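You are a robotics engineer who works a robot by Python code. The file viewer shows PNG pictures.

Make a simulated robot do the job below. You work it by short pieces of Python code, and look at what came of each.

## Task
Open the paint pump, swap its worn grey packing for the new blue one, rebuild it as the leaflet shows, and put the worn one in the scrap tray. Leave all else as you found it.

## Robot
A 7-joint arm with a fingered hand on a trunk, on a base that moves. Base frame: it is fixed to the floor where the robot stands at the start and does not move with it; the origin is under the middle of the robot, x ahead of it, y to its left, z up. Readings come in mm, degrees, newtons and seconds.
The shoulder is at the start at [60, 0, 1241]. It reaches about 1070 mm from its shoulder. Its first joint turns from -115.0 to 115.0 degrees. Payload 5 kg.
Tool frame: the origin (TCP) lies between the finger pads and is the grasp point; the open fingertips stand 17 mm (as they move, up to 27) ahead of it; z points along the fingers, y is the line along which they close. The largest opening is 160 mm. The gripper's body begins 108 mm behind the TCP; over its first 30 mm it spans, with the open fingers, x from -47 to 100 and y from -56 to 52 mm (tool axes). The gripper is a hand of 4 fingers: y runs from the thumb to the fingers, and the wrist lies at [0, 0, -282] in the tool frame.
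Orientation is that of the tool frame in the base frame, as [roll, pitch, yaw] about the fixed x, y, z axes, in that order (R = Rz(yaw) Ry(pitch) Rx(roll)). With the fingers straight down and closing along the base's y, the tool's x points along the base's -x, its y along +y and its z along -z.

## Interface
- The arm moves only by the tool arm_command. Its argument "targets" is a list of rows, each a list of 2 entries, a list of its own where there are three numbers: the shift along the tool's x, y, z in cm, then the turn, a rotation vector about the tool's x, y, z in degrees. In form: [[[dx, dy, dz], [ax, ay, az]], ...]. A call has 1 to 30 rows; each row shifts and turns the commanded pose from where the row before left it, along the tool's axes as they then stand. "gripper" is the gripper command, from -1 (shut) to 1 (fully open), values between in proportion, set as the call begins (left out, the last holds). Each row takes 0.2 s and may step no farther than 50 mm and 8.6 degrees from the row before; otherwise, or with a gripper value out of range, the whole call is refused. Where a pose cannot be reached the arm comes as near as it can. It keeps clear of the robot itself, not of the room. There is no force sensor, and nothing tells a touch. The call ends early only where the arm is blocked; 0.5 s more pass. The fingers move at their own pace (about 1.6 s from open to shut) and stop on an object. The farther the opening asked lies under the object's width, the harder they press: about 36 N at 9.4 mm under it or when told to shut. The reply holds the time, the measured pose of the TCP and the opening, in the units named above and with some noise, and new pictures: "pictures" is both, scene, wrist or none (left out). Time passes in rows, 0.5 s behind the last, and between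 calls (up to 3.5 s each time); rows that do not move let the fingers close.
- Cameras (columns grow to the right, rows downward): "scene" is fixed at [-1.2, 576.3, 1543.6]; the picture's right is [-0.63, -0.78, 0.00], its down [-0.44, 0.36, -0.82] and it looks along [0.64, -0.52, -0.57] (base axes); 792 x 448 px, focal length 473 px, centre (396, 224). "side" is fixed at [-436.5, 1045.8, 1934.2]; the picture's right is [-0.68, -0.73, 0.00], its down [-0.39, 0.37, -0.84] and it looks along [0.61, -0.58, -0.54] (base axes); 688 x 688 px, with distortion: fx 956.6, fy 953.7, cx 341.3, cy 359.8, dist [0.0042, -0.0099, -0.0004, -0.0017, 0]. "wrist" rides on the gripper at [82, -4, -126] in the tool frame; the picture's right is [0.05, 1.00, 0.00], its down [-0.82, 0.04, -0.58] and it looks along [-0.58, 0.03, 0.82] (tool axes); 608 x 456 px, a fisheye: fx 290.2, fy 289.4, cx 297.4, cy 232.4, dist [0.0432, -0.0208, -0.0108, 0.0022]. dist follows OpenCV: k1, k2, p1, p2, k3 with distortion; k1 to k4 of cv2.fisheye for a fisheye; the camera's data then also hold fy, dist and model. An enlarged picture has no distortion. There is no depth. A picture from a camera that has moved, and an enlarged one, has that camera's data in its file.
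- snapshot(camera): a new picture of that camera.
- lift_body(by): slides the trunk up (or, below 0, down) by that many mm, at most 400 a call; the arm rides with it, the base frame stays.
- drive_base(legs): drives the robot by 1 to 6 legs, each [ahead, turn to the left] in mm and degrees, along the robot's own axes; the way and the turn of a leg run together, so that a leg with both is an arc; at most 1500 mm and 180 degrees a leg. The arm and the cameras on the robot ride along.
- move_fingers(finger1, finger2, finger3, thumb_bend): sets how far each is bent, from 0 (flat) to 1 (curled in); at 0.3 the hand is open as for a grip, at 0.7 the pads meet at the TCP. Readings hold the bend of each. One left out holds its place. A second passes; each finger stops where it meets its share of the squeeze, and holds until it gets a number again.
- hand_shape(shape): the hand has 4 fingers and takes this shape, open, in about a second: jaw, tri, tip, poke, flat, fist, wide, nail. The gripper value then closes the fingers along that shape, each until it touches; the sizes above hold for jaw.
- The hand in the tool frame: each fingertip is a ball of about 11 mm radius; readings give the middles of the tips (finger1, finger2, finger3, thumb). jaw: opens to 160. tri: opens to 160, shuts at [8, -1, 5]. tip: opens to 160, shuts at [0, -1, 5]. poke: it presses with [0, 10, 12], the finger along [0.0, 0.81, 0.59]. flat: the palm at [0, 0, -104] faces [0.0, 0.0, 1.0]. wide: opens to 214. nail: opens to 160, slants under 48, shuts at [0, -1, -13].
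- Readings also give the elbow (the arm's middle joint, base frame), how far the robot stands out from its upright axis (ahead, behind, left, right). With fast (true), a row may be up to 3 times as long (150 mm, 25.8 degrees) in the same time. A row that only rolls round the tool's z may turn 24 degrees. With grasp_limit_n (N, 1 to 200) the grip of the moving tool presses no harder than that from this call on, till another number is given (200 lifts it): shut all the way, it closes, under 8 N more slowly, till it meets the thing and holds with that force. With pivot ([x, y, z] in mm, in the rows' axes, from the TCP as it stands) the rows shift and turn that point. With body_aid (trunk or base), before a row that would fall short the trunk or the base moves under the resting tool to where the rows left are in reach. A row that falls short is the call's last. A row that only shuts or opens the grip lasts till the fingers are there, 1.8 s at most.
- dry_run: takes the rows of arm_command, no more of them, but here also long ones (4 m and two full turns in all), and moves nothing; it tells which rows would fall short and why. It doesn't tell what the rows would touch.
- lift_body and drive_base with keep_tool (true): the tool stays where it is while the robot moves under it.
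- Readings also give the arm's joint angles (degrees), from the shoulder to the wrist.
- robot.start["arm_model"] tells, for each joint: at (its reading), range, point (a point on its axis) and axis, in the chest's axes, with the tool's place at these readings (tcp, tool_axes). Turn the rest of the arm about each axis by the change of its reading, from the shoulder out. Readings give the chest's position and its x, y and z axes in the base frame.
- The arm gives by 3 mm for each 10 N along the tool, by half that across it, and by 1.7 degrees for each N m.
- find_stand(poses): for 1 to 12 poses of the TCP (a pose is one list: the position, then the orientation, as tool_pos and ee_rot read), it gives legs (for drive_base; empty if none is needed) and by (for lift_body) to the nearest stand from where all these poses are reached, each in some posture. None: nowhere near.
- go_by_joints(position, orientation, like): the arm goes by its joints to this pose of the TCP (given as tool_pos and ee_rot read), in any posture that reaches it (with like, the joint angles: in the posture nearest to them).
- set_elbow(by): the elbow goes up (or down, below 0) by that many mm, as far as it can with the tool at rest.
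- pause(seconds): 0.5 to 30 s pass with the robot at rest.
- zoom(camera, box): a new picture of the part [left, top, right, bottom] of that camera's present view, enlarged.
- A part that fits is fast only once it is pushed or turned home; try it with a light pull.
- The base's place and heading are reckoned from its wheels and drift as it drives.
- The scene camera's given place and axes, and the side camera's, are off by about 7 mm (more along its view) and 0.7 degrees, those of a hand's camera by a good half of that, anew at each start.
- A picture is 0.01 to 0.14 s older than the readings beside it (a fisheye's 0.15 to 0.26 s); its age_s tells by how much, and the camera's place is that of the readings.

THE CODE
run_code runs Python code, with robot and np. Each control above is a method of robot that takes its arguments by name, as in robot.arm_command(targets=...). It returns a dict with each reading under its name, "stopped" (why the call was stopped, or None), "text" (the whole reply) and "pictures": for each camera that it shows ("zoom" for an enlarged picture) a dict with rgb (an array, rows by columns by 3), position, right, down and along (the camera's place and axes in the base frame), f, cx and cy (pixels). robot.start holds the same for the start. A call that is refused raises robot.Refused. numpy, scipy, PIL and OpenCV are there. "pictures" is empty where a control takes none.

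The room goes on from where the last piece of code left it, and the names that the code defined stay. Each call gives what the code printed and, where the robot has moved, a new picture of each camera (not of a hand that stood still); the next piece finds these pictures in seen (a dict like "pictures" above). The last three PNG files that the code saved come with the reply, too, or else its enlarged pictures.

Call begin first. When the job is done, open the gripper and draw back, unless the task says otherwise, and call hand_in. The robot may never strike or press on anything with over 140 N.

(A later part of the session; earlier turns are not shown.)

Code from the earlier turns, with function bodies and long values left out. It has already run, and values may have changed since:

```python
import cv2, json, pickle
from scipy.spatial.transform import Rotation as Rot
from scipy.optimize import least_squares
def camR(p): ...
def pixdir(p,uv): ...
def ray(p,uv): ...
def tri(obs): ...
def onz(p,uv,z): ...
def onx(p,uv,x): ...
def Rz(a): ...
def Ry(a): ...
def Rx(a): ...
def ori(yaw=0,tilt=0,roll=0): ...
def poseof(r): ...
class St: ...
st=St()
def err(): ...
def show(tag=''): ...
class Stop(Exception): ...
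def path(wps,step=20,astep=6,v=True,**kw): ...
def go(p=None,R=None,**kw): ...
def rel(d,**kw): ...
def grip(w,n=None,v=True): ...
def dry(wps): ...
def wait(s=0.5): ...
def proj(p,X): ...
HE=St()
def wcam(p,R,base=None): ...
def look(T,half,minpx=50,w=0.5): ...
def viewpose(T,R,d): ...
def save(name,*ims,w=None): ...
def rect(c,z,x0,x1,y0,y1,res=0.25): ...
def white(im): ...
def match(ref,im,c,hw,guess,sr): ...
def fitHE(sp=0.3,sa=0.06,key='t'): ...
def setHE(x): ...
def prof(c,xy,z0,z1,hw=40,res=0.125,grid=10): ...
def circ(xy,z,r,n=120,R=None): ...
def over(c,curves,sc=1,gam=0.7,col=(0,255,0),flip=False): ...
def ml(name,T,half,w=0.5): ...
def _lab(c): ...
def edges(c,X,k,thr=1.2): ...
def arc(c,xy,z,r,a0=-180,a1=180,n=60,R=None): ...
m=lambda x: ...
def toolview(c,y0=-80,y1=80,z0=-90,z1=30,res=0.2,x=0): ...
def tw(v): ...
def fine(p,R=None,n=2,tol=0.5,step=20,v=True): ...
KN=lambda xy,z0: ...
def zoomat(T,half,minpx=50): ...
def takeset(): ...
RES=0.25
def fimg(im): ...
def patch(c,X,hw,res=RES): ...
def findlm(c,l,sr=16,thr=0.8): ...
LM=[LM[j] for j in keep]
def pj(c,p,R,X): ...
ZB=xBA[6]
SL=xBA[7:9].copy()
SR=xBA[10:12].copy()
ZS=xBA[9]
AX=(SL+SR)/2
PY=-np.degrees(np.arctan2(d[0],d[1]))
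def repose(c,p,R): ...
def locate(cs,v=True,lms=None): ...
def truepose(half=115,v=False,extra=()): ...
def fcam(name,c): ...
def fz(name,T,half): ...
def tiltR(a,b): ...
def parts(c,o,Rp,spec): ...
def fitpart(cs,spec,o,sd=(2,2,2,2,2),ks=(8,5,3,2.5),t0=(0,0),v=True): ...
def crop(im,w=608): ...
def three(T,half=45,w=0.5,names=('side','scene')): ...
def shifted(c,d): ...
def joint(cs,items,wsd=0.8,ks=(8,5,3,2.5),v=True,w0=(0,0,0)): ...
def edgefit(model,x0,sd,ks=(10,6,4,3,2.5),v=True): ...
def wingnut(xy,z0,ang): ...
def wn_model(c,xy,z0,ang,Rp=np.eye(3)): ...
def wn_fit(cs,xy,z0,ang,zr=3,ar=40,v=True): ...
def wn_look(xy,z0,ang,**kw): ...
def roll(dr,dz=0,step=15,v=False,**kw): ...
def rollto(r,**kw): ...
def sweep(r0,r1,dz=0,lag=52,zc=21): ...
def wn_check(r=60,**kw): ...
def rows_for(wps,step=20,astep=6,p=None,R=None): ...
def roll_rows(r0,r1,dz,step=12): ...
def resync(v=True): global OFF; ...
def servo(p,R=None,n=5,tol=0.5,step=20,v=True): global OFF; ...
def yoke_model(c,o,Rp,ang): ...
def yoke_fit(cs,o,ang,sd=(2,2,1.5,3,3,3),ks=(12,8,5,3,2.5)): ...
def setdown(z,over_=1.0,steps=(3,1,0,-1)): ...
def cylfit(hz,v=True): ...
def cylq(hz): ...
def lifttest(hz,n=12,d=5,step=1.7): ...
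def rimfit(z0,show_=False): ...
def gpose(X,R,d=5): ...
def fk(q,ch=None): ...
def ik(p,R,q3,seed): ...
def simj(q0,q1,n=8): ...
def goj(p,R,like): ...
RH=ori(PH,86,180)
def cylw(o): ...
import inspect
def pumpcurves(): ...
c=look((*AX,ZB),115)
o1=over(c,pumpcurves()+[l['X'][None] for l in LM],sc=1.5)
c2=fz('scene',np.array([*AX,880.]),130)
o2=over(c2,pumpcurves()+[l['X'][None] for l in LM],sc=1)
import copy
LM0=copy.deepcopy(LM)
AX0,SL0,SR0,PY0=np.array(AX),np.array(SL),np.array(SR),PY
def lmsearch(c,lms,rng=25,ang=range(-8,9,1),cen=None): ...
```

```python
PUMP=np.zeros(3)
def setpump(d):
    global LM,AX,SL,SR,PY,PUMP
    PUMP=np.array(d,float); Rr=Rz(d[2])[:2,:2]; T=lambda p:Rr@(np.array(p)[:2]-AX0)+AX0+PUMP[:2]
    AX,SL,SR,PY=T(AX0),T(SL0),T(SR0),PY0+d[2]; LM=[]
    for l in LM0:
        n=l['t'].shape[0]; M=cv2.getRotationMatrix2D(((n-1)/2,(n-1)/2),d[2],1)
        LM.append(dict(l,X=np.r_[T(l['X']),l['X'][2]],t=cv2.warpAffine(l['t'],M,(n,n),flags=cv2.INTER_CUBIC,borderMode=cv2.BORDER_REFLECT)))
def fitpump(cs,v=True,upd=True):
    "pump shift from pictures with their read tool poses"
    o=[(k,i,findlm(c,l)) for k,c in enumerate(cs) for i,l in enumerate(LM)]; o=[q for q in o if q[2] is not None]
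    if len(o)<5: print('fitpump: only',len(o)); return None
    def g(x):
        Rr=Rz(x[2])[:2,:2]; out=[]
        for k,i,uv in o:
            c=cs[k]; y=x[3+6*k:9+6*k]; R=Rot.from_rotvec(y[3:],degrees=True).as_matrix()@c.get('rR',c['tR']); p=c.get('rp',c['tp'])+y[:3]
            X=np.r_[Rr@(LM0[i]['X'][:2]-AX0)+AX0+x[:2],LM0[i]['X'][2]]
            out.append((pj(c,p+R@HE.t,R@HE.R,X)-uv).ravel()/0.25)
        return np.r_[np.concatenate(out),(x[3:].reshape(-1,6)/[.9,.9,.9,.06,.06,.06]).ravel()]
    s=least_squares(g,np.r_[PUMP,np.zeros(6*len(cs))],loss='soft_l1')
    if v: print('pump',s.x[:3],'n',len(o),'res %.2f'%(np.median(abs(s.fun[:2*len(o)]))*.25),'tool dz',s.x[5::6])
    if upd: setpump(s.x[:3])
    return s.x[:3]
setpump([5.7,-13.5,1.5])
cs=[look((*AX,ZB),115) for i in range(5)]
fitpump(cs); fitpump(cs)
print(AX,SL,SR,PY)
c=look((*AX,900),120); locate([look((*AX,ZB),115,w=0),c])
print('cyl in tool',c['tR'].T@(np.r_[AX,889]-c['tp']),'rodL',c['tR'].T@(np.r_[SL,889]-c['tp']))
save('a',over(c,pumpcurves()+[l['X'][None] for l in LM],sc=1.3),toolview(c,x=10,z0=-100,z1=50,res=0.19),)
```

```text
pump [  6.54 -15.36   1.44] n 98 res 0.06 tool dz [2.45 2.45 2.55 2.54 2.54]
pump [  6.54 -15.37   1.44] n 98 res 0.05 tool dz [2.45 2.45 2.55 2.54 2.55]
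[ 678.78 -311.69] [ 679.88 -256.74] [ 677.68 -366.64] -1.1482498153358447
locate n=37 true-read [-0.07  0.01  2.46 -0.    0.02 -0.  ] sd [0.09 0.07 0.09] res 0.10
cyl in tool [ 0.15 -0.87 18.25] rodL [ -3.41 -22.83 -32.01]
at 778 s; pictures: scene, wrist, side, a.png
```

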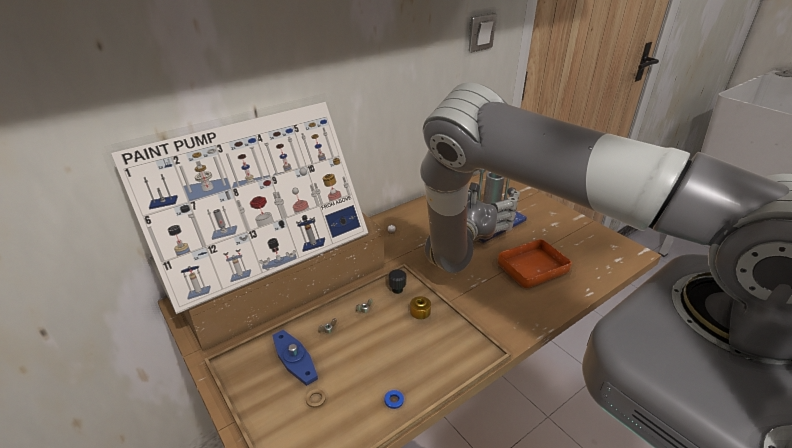

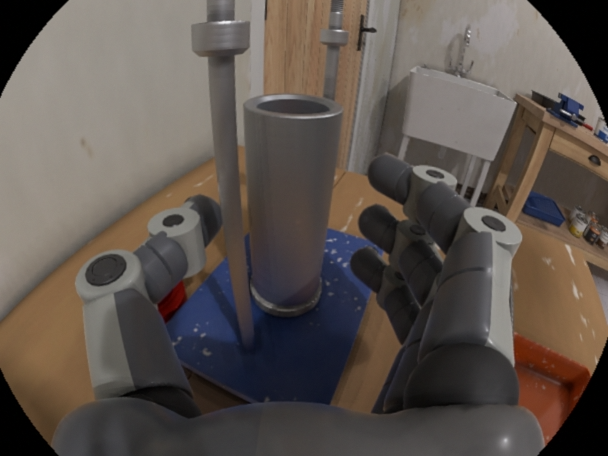

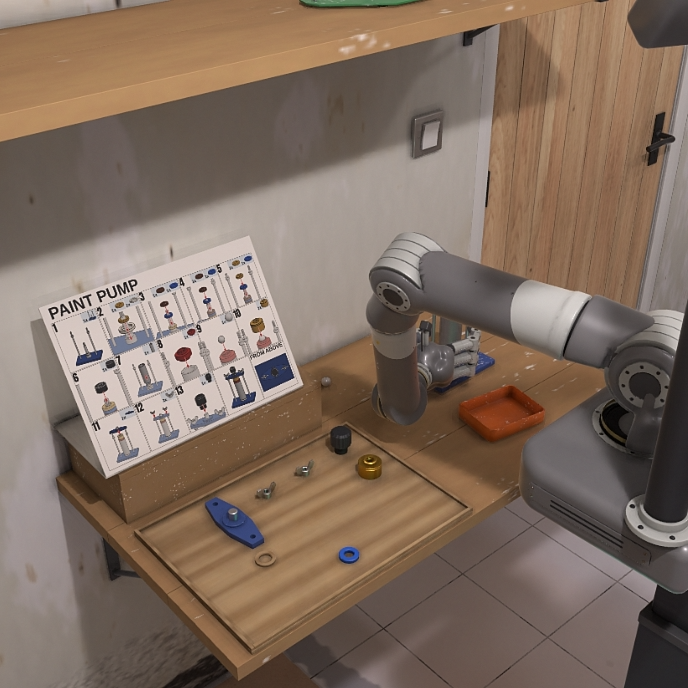

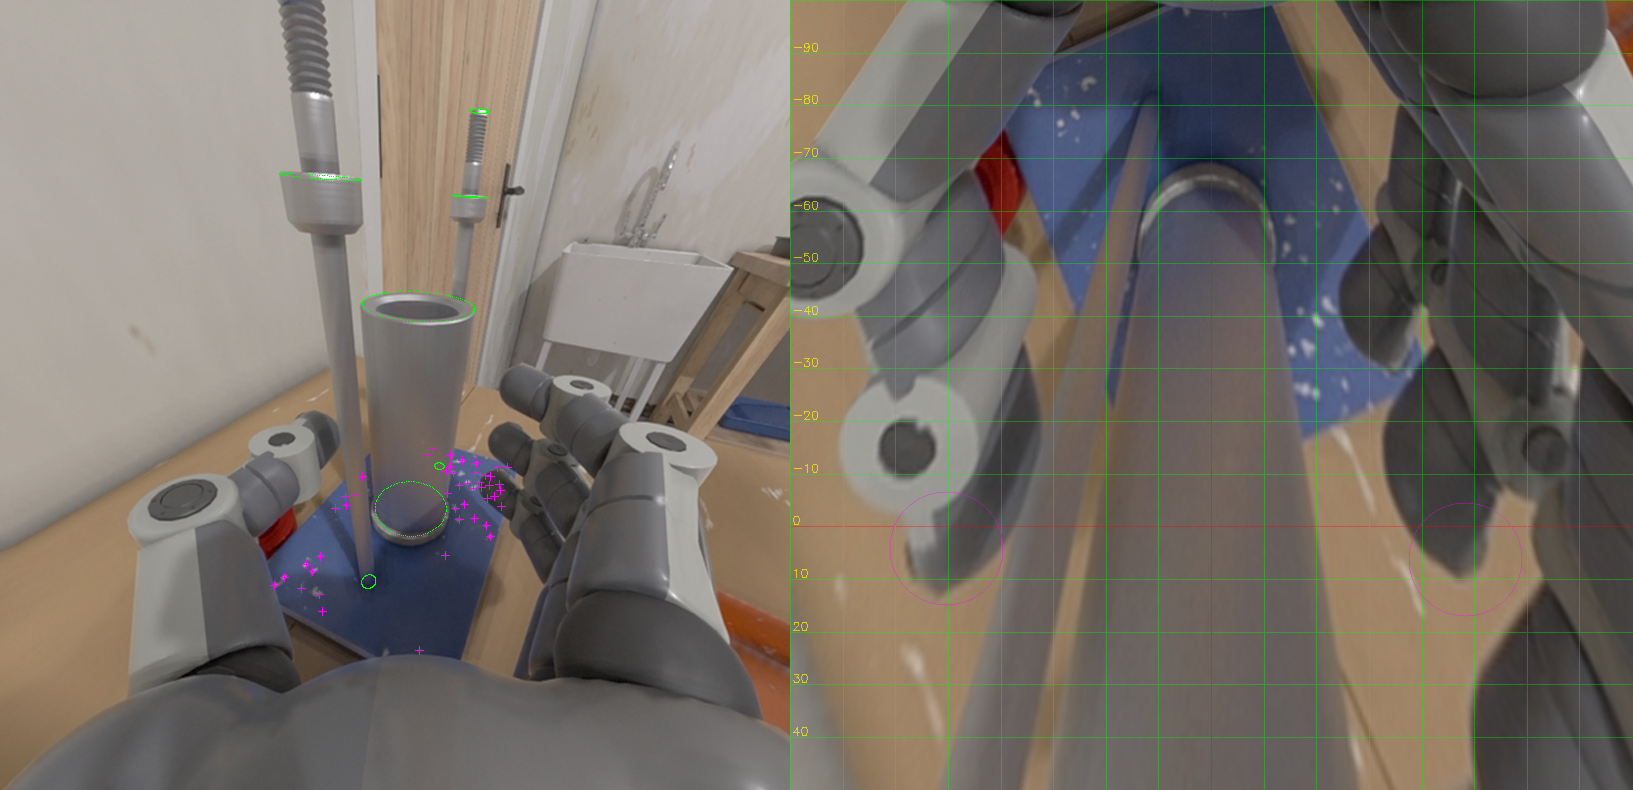

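```python
CYLH=[('s',15,124,24),('c',127,23.4),('c',127,19.3)]
class CS: z=823.5
def cylstate(tag='',zs=None,img=False):
    q,Q,cs=truepose(extra=[(np.r_[AX,CS.z+100],50)]); c=cs[1]; best=[]
    for z in ([CS.z+d for d in (-4,0,4,8)] if zs is None else zs):
        m=lambda x:[(c,X) for X in parts(c,x[:3],tiltR(*x[3:]),CYLH)]
        y=edgefit(m,[*AX,z,0,0],[1,1,3,.5,.5],ks=(12,6,3),v=False)
        sc=sum(((abs(((proj(c,X)-e)*n).sum(1))<1)&ok).sum() for c_,X in m(y) for e,n,ok in [edges(c,X,3)]); best.append((sc,tuple(y)))
    sc,y=max(best); y=np.array(y); CS.z=y[2]; ax=tiltR(*y[3:])[:,2]; X=y[:3]+ax*(q[2]-y[2])/ax[2]
    print(tag,'hand-cmd(tool)',np.round(Q.T@(q-st.p),1),'read-cmd',np.round(Q.T@err()[0],1),'cyl z %.1f'%y[2],'gripH %.1f'%(q[2]-y[2]),'tilt',np.round(y[3:],1),'ctr in tool',np.round((Q.T@(X-q))[1:],1),'w',st.r['width'],'sc',sc)
    print('     tips',st.r['fingertips'],st.r['bend'])
    if img: return over(c,parts(c,y[:3],tiltR(*y[3:]),CYLH))
q,Q,cs=servo(gpose((*AX,891),RH,0.0),RH,step=5)
i1=cylstate('open',img=True)
grip(52,6); cylstate('52')
grip(44,6); cylstate('44')
grip(36,6); i2=cylstate('36/6',img=True)
c=look(tw((0,0,-20)),90)
save('a',i1,i2,toolview(c,x=0,z0=-100,z1=50,res=0.25))
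```

```text
servo err [ 0.02 -0.14 -0.03] OFF [-0.4  -0.04  0.34] it 0
open hand-cmd(tool) [ 0.3  0.5 -0. ] read-cmd [-1.1 -0.1  0.3] cyl z 822.9 gripH 68.1 tilt [-0.1 -0.1] ctr in tool [-0.4  0. ] w 74.7 sc 146
     tips [[29.9, 47.9, 5.7], [-0.3, 48.4, 6.3], [-30.2, 48.2, 6.0], [0.7, -50.3, 4.3]] [0.51, 0.51, 0.51, 0.52]
grip 52 -> 52.6 [[-0.6, 37.1, 6.4], [-0.8, -38.4, 4.0]] [ 0.19 -0.17 -1.24]
52 hand-cmd(tool) [ 0.3  0.4 -0. ] read-cmd [-1.2 -0.1  0.3] cyl z 822.8 gripH 68.1 tilt [-0.1 -0.1] ctr in tool [-0.4 -0. ] w 52.7 sc 150
     tips [[30.4, 37.2, 5.8], [-0.6, 37.1, 6.4], [-30.0, 36.9, 6.1], [-0.8, -38.4, 4.0]] [0.57, 0.57, 0.57, 0.57]
grip 44 -> 44.8 [[-0.1, 33.3, 6.6], [0.1, -35.2, 4.6]] [ 0.39 -0.07 -1.24]
44 hand-cmd(tool) [0.3 0.2 0.1] read-cmd [-1.2 -0.2  0.3] cyl z 822.9 gripH 68.0 tilt [-0.1  0. ] ctr in tool [-0.  -0.1] w 44.7 sc 127
     tips [[30.7, 33.3, 6.7], [-0.1, 33.3, 6.6], [-29.7, 33.2, 5.8], [0.1, -35.2, 4.6]] [0.59, 0.59, 0.59, 0.59]
grip 36 -> 43.1 [[0.2, 31.9, 6.3], [0.5, -34.8, 4.6]] [ 0.29 -0.27 -1.24]
36/6 hand-cmd(tool) [0.3 0.3 0. ] read-cmd [-1.2 -0.2  0.5] cyl z 822.8 gripH 68.1 tilt [-0.2 -0.1] ctr in tool [ 0.  -0.2] w 43.2 sc 146
     tips [[29.9, 32.3, 5.7], [0.2, 31.9, 6.3], [-30.1, 31.5, 5.5], [0.5, -34.8, 4.6]] [0.59, 0.59, 0.59, 0.59]
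at 786 s; pictures: scene, wrist, side, a.png
```

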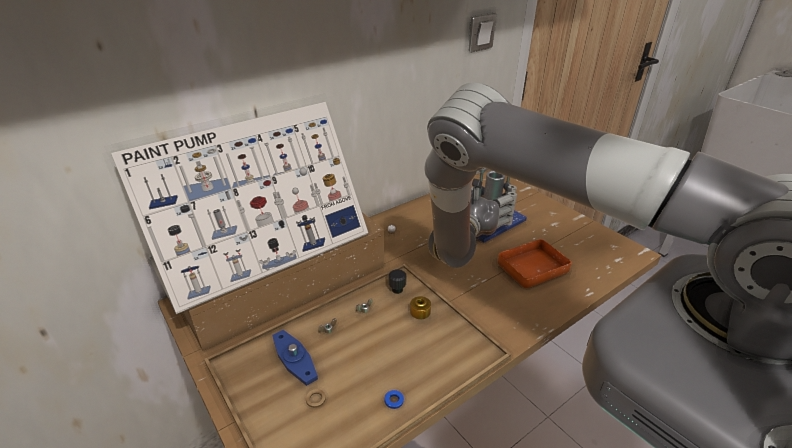

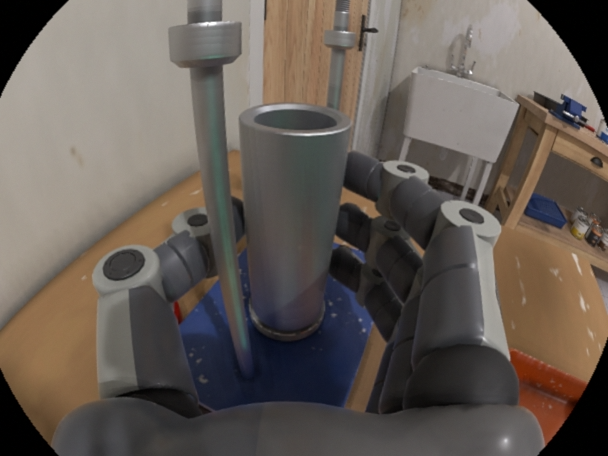

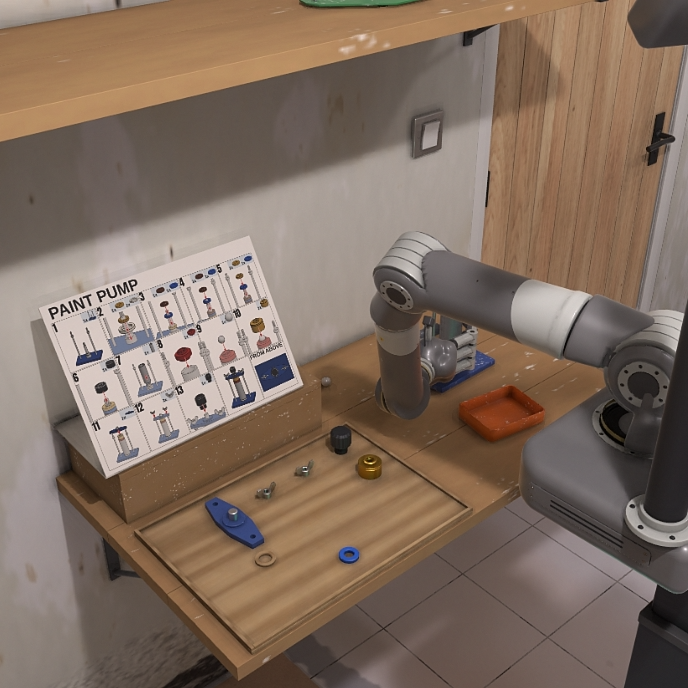

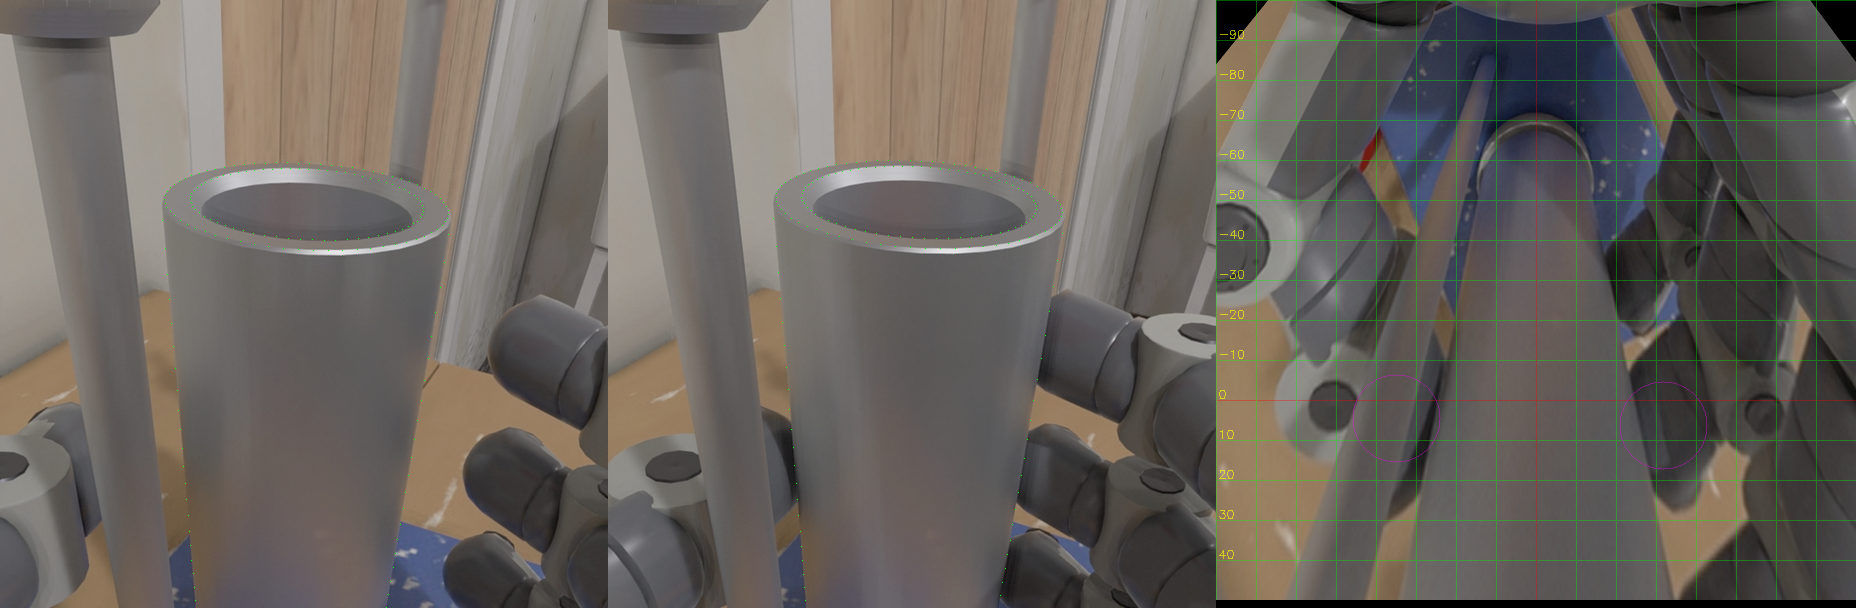

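```python
grip(32,12); cylstate('32/12')
grip(28,18); cylstate('28/18')
grip(24,25); i2=cylstate('24/25',img=True)
```

```text
grip 32 -> 42.5 [[0.5, 31.0, 5.4], [0.5, -34.8, 4.6]] [ 0.19 -0.27 -1.24]
32/12 hand-cmd(tool) [0.3 0.4 0.1] read-cmd [-1.2 -0.1  0.4] cyl z 822.8 gripH 68.1 tilt [-0.1 -0.1] ctr in tool [-0.  -0.2] w 42.4 sc 146
     tips [[29.5, 30.7, 6.3], [0.5, 31.0, 5.4], [-30.1, 31.5, 5.5], [0.5, -34.8, 4.6]] [0.6, 0.6, 0.6, 0.59]
grip 28 -> 41.5 [[0.5, 31.0, 5.4], [0.9, -33.4, 4.1]] [ 0.29 -0.27 -1.24]
28/18 hand-cmd(tool) [0.3 0.3 0.2] read-cmd [-1.2 -0.2  0.5] cyl z 822.9 gripH 68.1 tilt [-0.1 -0.1] ctr in tool [ 0.1 -0.2] w 41.4 sc 142
     tips [[29.5, 30.7, 6.3], [0.5, 31.0, 5.4], [-29.9, 31.2, 5.7], [0.9, -33.4, 4.1]] [0.6, 0.6, 0.6, 0.6]
grip 24 -> 41.2 [[0.5, 31.0, 5.4], [0.9, -33.4, 4.1]] [ 0.19 -0.37 -1.24]
24/25 hand-cmd(tool) [0.3 0.4 0.2] read-cmd [-1.2 -0.   0.5] cyl z 822.9 gripH 68.1 tilt [-0.1 -0.1] ctr in tool [ 0.  -0.2] w 41.2 sc 144
     tips [[29.5, 30.7, 6.3], [0.5, 31.0, 5.4], [-29.9, 31.2, 5.7], [0.9, -33.4, 4.1]] [0.6, 0.6, 0.6, 0.6]
at 789 s; pictures: scene, wrist, side, 1144_zoom.png, 1147_zoom.png, 1148_zoom.png
```

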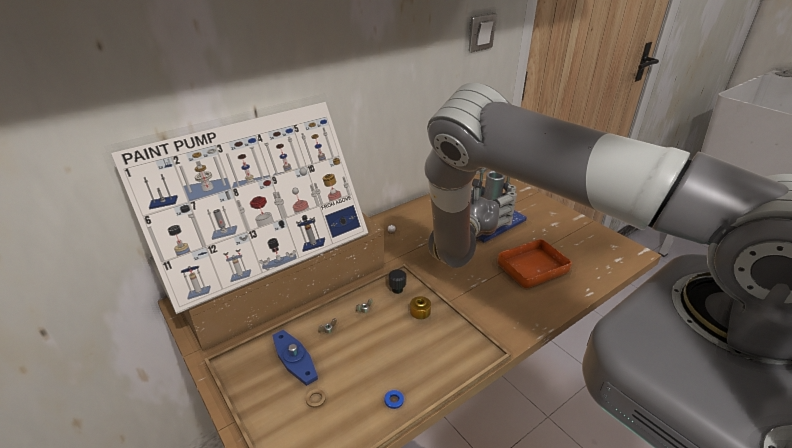

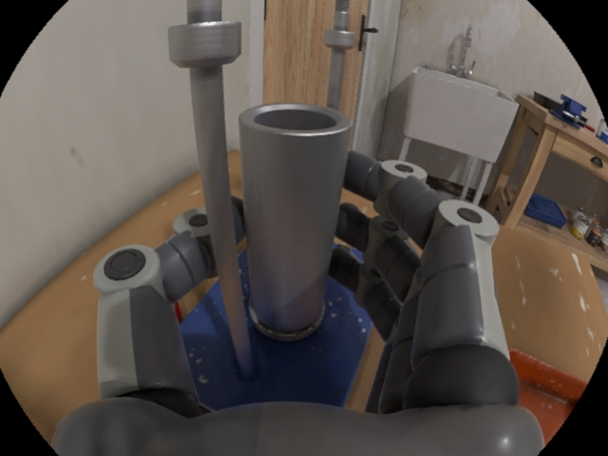

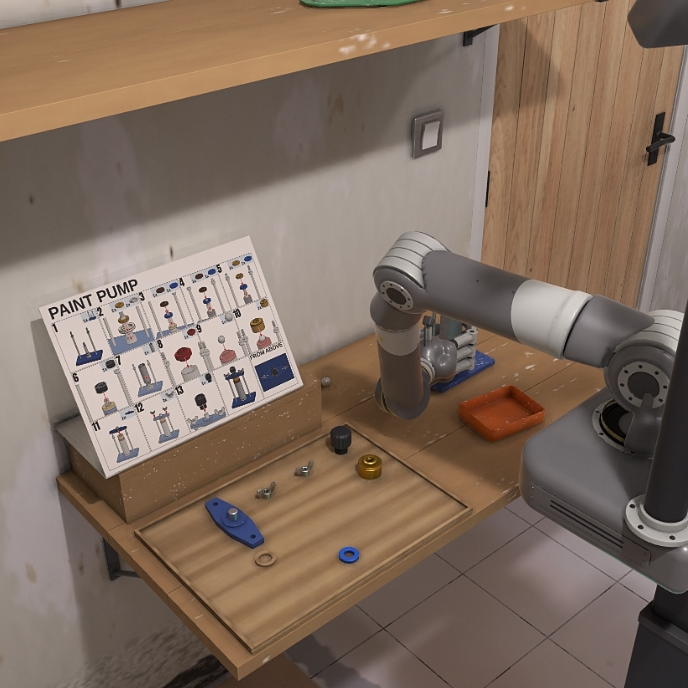

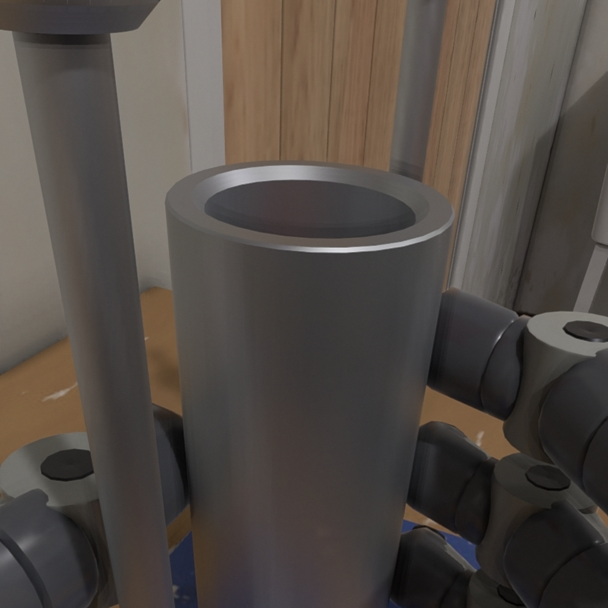

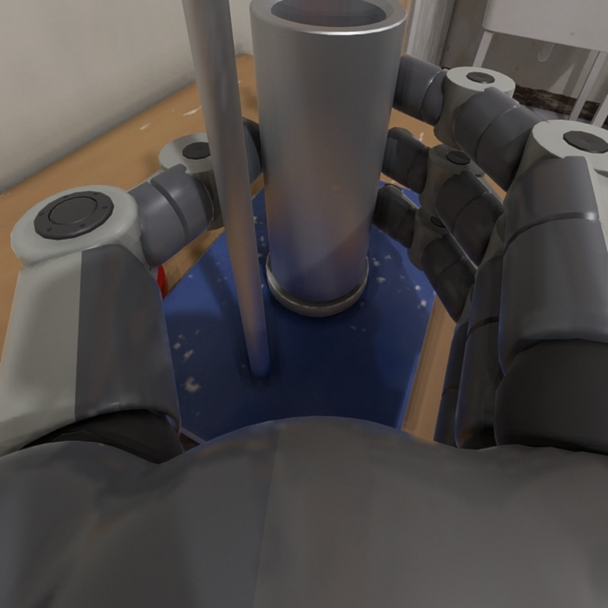

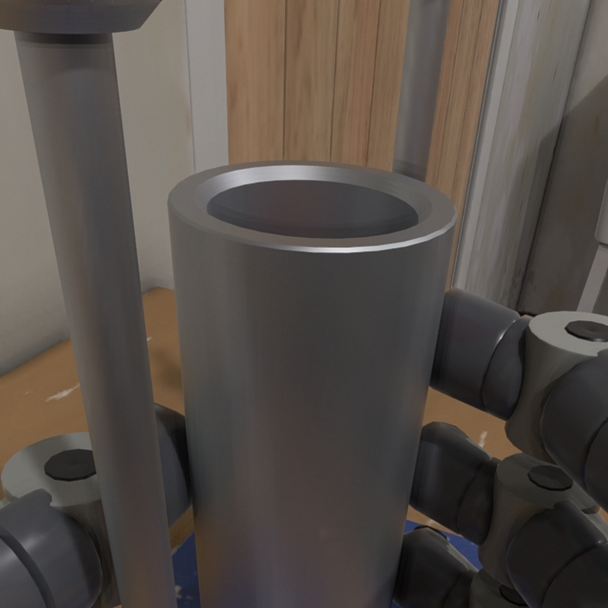

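```python
def cylstate(tag='',zs=None,img=False,tips=False):
    q,Q,cs=truepose(extra=[(np.r_[AX,CS.z+100],50)]); c=cs[1]; best=[]
    for z in ([CS.z+d for d in (-4,0,4,8)] if zs is None else zs):
        m=lambda x:[(c,X) for X in parts(c,x[:3],tiltR(*x[3:]),CYLH)]
        y=edgefit(m,[*AX,z,0,0],[1,1,3,.5,.5],ks=(12,6,3),v=False)
        sc=sum(((abs(((proj(c,X)-e)*n).sum(1))<1)&ok).sum() for c_,X in m(y) for e,n,ok in [edges(c,X,3)]); best.append((sc,tuple(y)))
    sc,y=max(best); y=np.array(y); CS.z=y[2]; ax=tiltR(*y[3:])[:,2]; X=y[:3]+ax*(q[2]-y[2])/ax[2]; CS.ct=(Q.T@(X-q))[1:]; CS.gh=q[2]-y[2]; CS.e=Q.T@(q-st.p); CS.y=y; CS.q,CS.Q=q,Q
    print(tag,'hand-cmd',np.round(Q.T@(q-st.p),1),'read-cmd',np.round(Q.T@err()[0],1),'cyl z %.1f'%y[2],'xy',np.round(y[:2]-AX,1),'gripH %.1f'%(q[2]-y[2]),'tilt',np.round(y[3:],1),'ctr',np.round(CS.ct,1),'w',st.r['width'],'sc',sc)
    if tips: print('     tips',st.r['fingertips'],st.r['bend'])
    if img: return over(c,parts(c,y[:3],tiltR(*y[3:]),CYLH))
for i in range(8):
    rel((0,0,1),v=False); im=cylstate('up%d'%(i+1),img=True)
    if abs(CS.ct[1])>2.5 or CS.gh>72: break
save('a',im,look((*AX,830),50))
```

```text
up1 hand-cmd [-0.5  0.4  0.3] read-cmd [-2.  -0.3  0.6] cyl z 823.0 xy [ 0.1 -0.2] gripH 68.2 tilt [-0.1 -0. ] ctr [ 0.  -0.3] w 41.2 sc 144
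up2 hand-cmd [ 0.4 -0.3 -5.9] read-cmd [-0.3 -0.6 -6. ] cyl z 822.8 xy [ 0.4 -0.1] gripH 70.7 tilt [-0.1 -0.1] ctr [0.4 5.8] w 39.7 sc 102
at 793 s; pictures: scene, wrist, side, a.png
```

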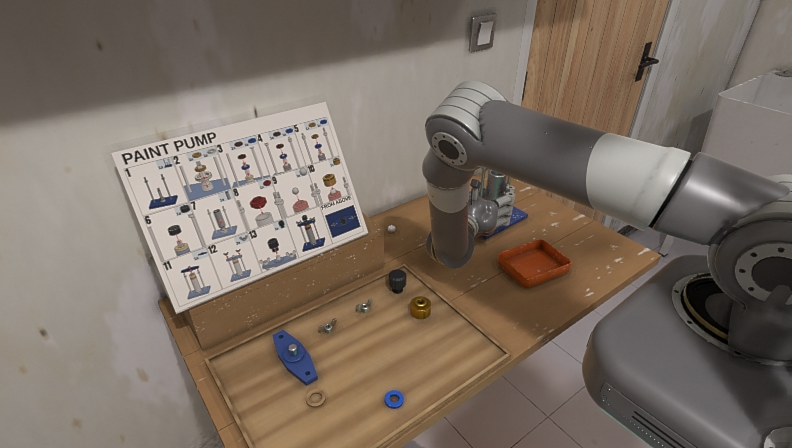

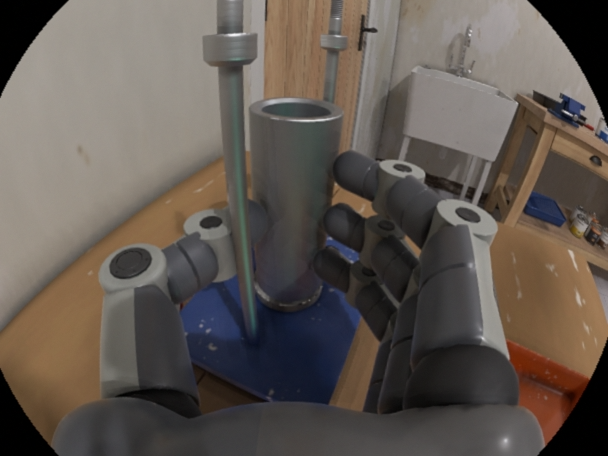

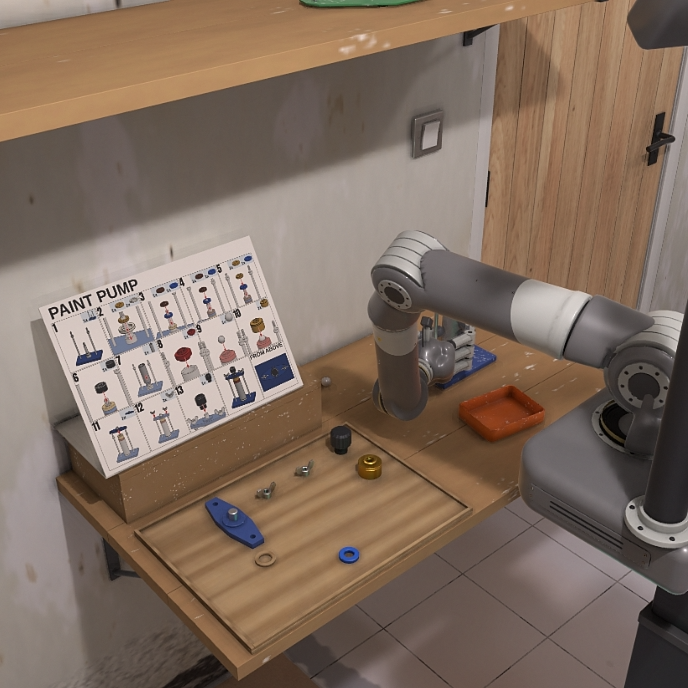

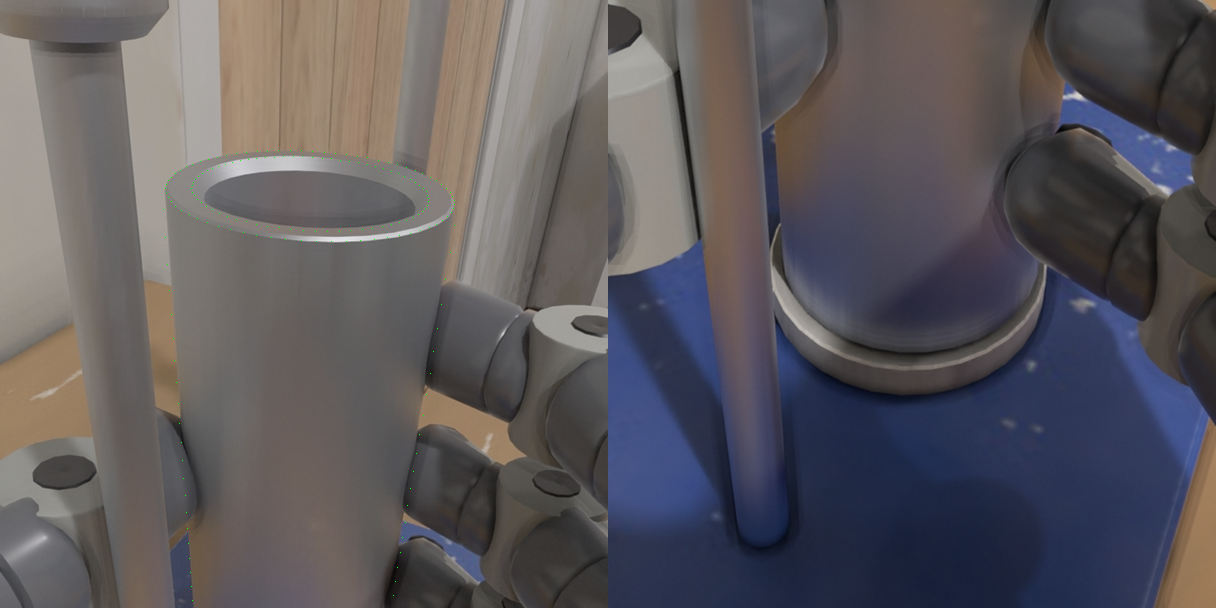

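```python
print(st.r['width'],st.r['fingertips'],st.r['bend'],err())
grip(70); wait(0.5); show()
c=look((*AX,ZB),115)
b=lmsearch(c,LM); print(b[:3])
```

```text
36.4 [[30.0, 30.0, 7.3], [0.2, 27.7, 3.9], [-30.5, 23.9, 5.1], [0.8, -24.9, 1.4]] [0.6, 0.62, 0.64, 0.62] (array([-2.49,  9.17, -0.75]), array([ 0.3 ,  0.06, -0.1 ]))
grip 70 -> 69.9 [[0.3, 44.7, 7.5], [0.3, -48.7, 4.2]] [ 0.11  0.57 -0.65]
 pos [ 679.3 -310.9  892. ] e [ 0.11  0.77 -0.65] a [ 0.05  0.13 -0.2 ] w 69.9 q [-14, 81, -23, 90, 101, -72, 104] elb [441, 74, 1260] 
[(11.28, 0, 6.5, -12.0), (10.22, 1, 6.5, -12.0), (6.81, -1, 7.5, -12.5)]
at 795 s; pictures: scene, wrist, side, 1164_zoom.png
```

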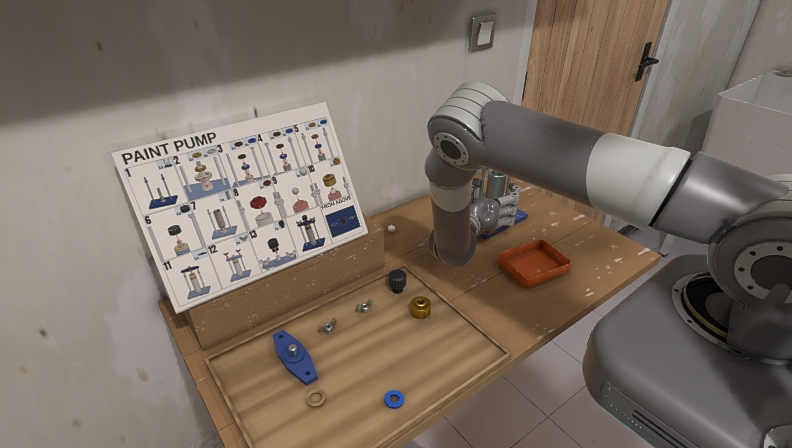

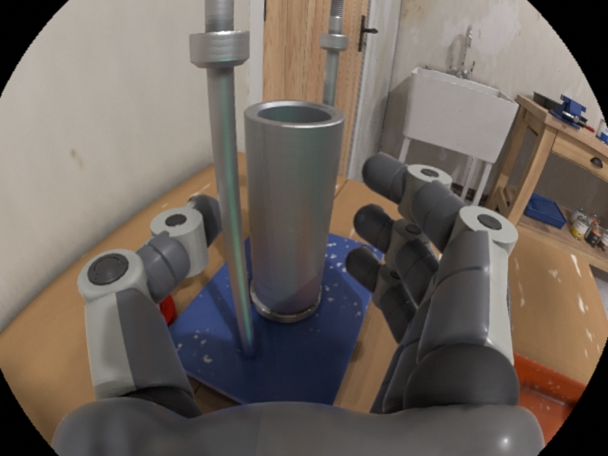

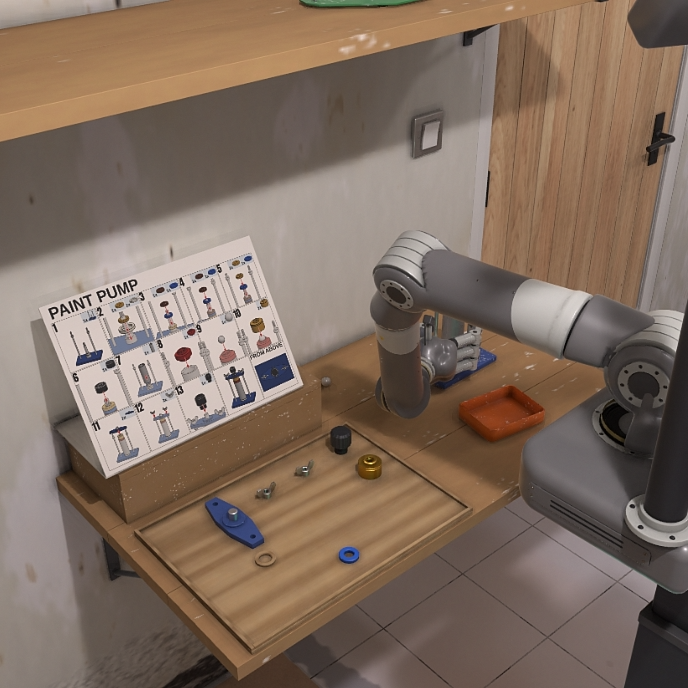

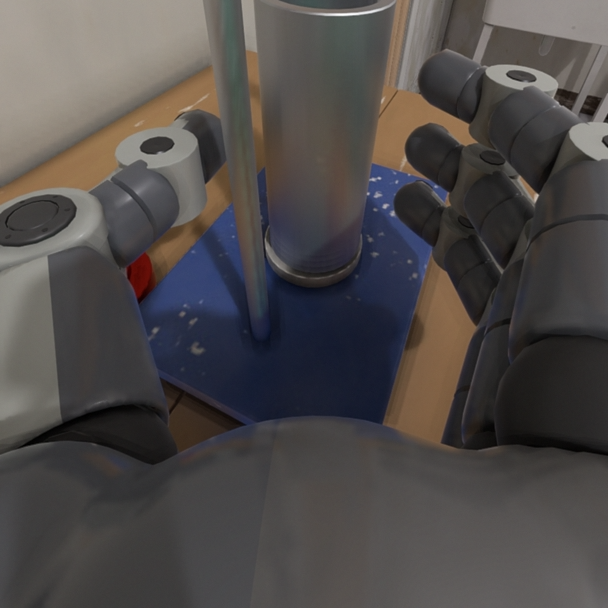

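```python
setpump(PUMP+[7.3,-13.7,0.45])
cs=[look((*AX,ZB),115) for i in range(3)]
fitpump(cs); fitpump(cs); print(AX,PY)
res_=[]
for d in (0,-4,-8,-12,-16):
    q,Q,cs=servo(gpose((*AX,891),RH,d),RH,step=5,v=False)
    grip(46,3,v=False); grip(36,3,v=False); cylstate('d%d'%d,tips=True); res_.append((CS.ct[1],st.r['width']))
    grip(58,v=False)
print(res_)
```

```text
pump [ 13.62 -28.3    1.89] n 54 res 0.08 tool dz [1.11 1.09 1.11]
pump [ 13.62 -28.3    1.89] n 54 res 0.08 tool dz [1.11 1.1  1.1 ]
[ 685.87 -324.63] -0.6948186773239053
d0 hand-cmd [ 0.9  0.1 -0.5] read-cmd [-1.1  1.6 -0.4] cyl z 822.9 xy [ 0.3 -0.2] gripH 68.7 tilt [-0.1 -0.1] ctr [0.1 0.4] w 43.5 sc 142
     tips [[29.8, 33.2, 6.4], [0.2, 32.9, 5.6], [-30.1, 33.0, 5.7], [0.2, -34.7, 3.7]] [0.59, 0.59, 0.59, 0.6]
d-4 hand-cmd [-0.1 -0.1 -0.6] read-cmd [-1.8  0.5 -0.9] cyl z 822.9 xy [ 0.2 -0.1] gripH 67.4 tilt [-0.2 -0.1] ctr [ 0.4 -4.4] w 42.1 sc 147
     tips [[29.9, 30.4, 6.0], [0.1, 31.6, 6.7], [-29.9, 31.9, 5.9], [0.3, -33.4, 3.4]] [0.6, 0.59, 0.59, 0.6]
d-8 hand-cmd [ 0.4 -0.3  0.6] read-cmd [-0.5  0.7 -0.2] cyl z 822.9 xy [-0.4 -0.2] gripH 66.9 tilt [-0.2 -0.2] ctr [ 0.7 -9.3] w 37.3 sc 137
     tips [[29.3, 28.8, 5.7], [-0.5, 28.5, 6.1], [-30.0, 29.2, 6.4], [-0.1, -30.0, 3.8]] [0.61, 0.61, 0.61, 0.61]
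d-12 hand-cmd [ 0.7  0.2 -0.1] read-cmd [-0.4  0.5 -0.3] cyl z 823.2 xy [-0.5  0.1] gripH 67.3 tilt [-0.1 -0.2] ctr [  0.2 -12.5] w 35.5 sc 141
     tips [[29.8, 26.7, 5.7], [0.6, 27.8, 5.8], [-30.0, 28.5, 6.4], [0.0, -28.9, 4.8]] [0.62, 0.61, 0.61, 0.61]
d-16 hand-cmd [ 1.2 -0.6 -0.1] read-cmd [ 0.6  0.3 -0.7] cyl z 823.2 xy [-0.5  0. ] gripH 66.5 tilt [-0.2 -0.1] ctr [  0.9 -16.4] w 37.1 sc 129
     tips [[30.3, 28.9, 6.0], [0.1, 28.3, 6.6], [-29.9, 28.8, 6.6], [0.0, -30.5, 3.5]] [0.61, 0.61, 0.61, 0.61]
[(np.float64(0.4066226329288217), 43.5), (np.float64(-4.350348295524303), 42.1), (np.float64(-9.314538854483848), 37.3), (np.float64(-12.457583629425478), 35.5), (np.float64(-16.36695487648875), 37.1)]
at 830 s; pictures: scene, wrist, side, 1237_zoom.png, 1241_zoom.png, 1242_zoom.png
```

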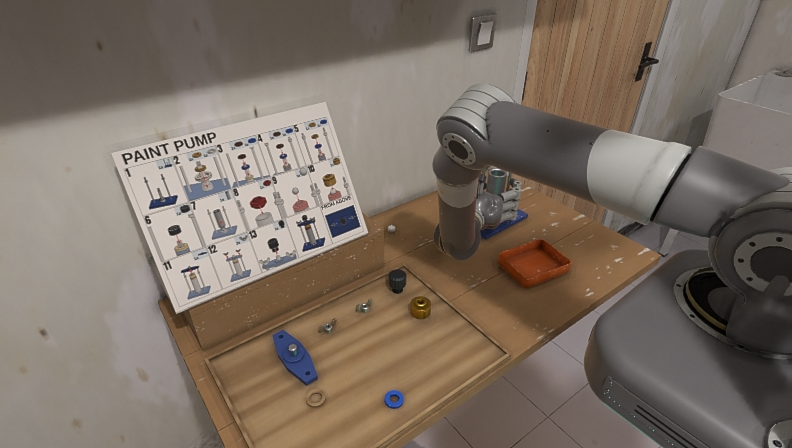

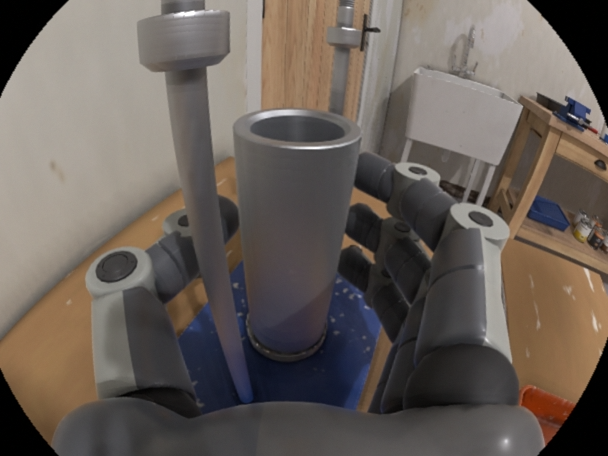

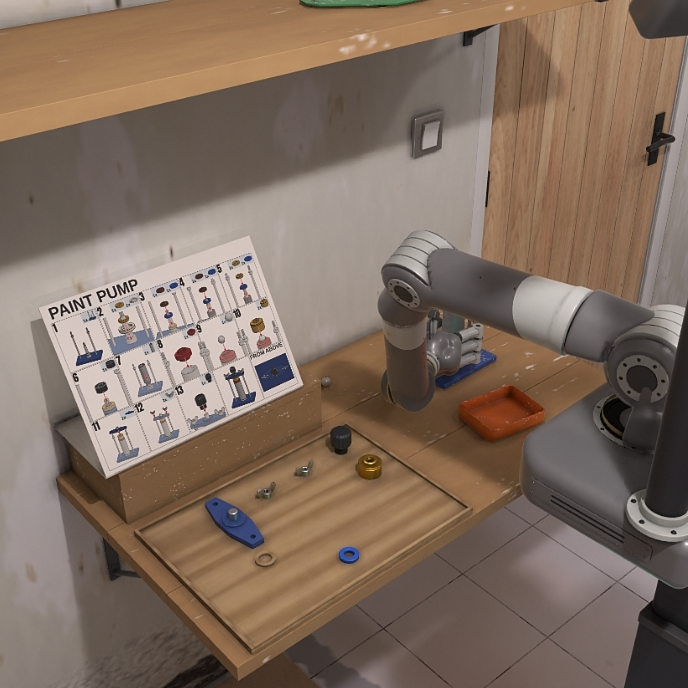

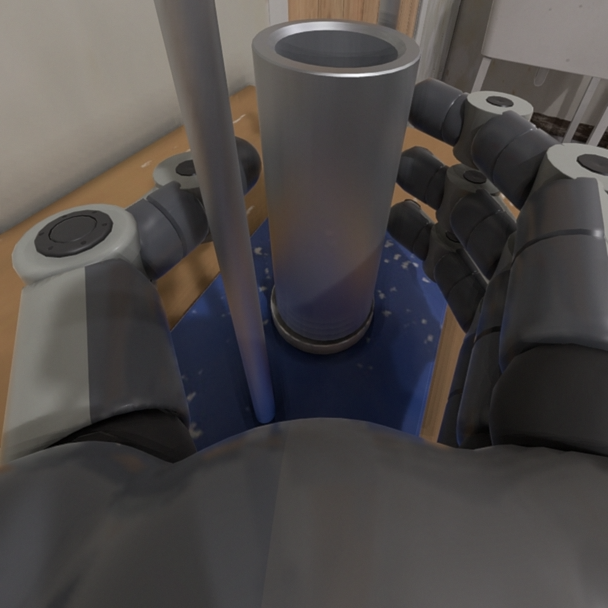

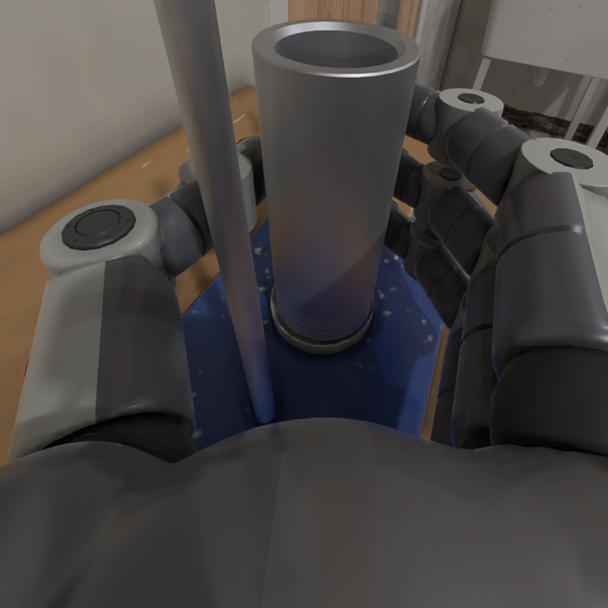

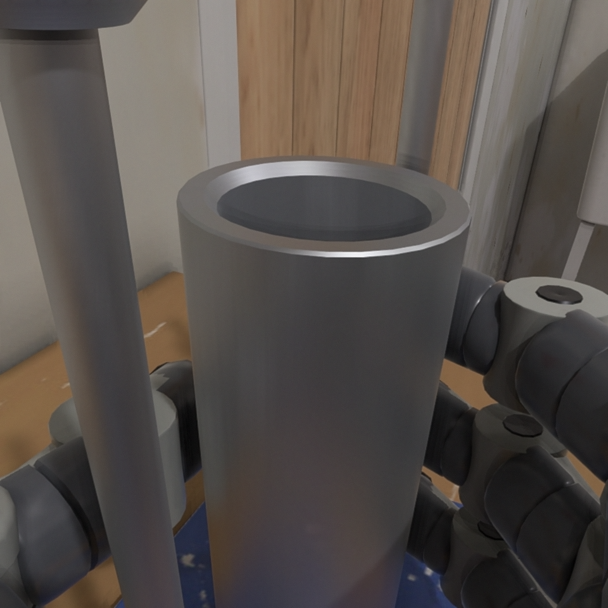

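```python
def repump(n=1,v=True):
    cs=[look((*AX,ZB),115) for i in range(n)]
    b=lmsearch(cs[0],LM,rng=16,ang=range(-4,5))[0]
    if b[0]<4: print('weak match',b)
    setpump(PUMP+[b[2],b[3],b[1]]); fitpump(cs,v=False); fitpump(cs,v=v)
    return cs
q,Q,cs=servo(gpose((*AX,891),RH,-13.5),RH,step=5,v=False)
grip(46,3,v=False); grip(28,6); cylstate('6N',tips=True)
grip(28,18); cylstate('18N',tips=True)
u=-np.r_[PUMP[:2],0]; u/=np.linalg.norm(u)
for i in range(4):
    rel(u*3,step=1.5,v=False); repump(); cylstate('back%d'%i)
    if abs(CS.ct[1]+13.5)>5: break
```

```text
grip 28 -> 35.1 [[-0.3, 26.0, 6.1], [-0.6, -27.5, 3.4]] [-0.06 -0.88 -0.79]
6N hand-cmd [ 1.  -0.9 -0.1] read-cmd [-0.8  0.3  0.7] cyl z 823.0 xy [-0.3  0.5] gripH 67.4 tilt [-0.4 -0.3] ctr [  0.8 -14.5] w 32.2 sc 145
     tips [[30.1, 25.0, 6.0], [-0.3, 26.0, 6.1], [-30.5, 27.0, 6.0], [-0.6, -27.5, 3.4]] [0.63, 0.62, 0.62, 0.62]
grip 28 -> 27.5 [[0.0, 23.4, 6.0], [-0.6, -24.6, 2.9]] [ 2.94 -3.08  1.61]
18N hand-cmd [ 2.3 -1.9  3.5] read-cmd [ 0.9 -0.4  3.6] cyl z 823.2 xy [0.1 0.8] gripH 68.3 tilt [-0.6 -0.1] ctr [  1.1 -18.4] w 25.3 sc 136
     tips [[29.9, 21.9, 5.7], [0.5, 22.8, 7.2], [-30.3, 23.2, 7.9], [0.0, -26.8, 4.4]] [0.64, 0.64, 0.63, 0.64]
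pump [ 13.12 -28.51   1.64] n 6 res 0.07 tool dz [0.76]
back0 hand-cmd [ 1.2 -0.3  1.5] read-cmd [ 0.2 -0.2  1.3] cyl z 823.0 xy [-0.1  0.4] gripH 67.5 tilt [-0.3 -0.2] ctr [  0.4 -12.9] w 29.7 sc 145
pump [ 13.45 -28.91   1.82] n 7 res 0.04 tool dz [1.83]
back1 hand-cmd [ 1.5 -0.1  2.6] read-cmd [ 0.3 -0.2  2.1] cyl z 822.9 xy [-0.1  0.4] gripH 67.8 tilt [-0.4 -0.1] ctr [ -0.3 -10.5] w 28.8 sc 138
pump [ 12.81 -28.08   1.72] n 7 res 0.09 tool dz [1.46]
back2 hand-cmd [1.3 0.5 2.9] read-cmd [0.  0.5 3.2] cyl z 822.8 xy [-0.1  0.4] gripH 67.7 tilt [-0.4 -0.3] ctr [-0.5 -8.8] w 27.2 sc 138
pump [ 12.82 -27.82   1.83] n 7 res 0.10 tool dz [1.11]
back3 hand-cmd [1.9 0.5 2.7] read-cmd [0.9 0.5 3.4] cyl z 823.3 xy [-0.   0.7] gripH 67.9 tilt [-0.4 -0.4] ctr [-0.9 -6.2] w 27.9 sc 144
at 842 s; pictures: scene, wrist, side, 1277_zoom.png, 1279_zoom.png, 1280_zoom.png
```

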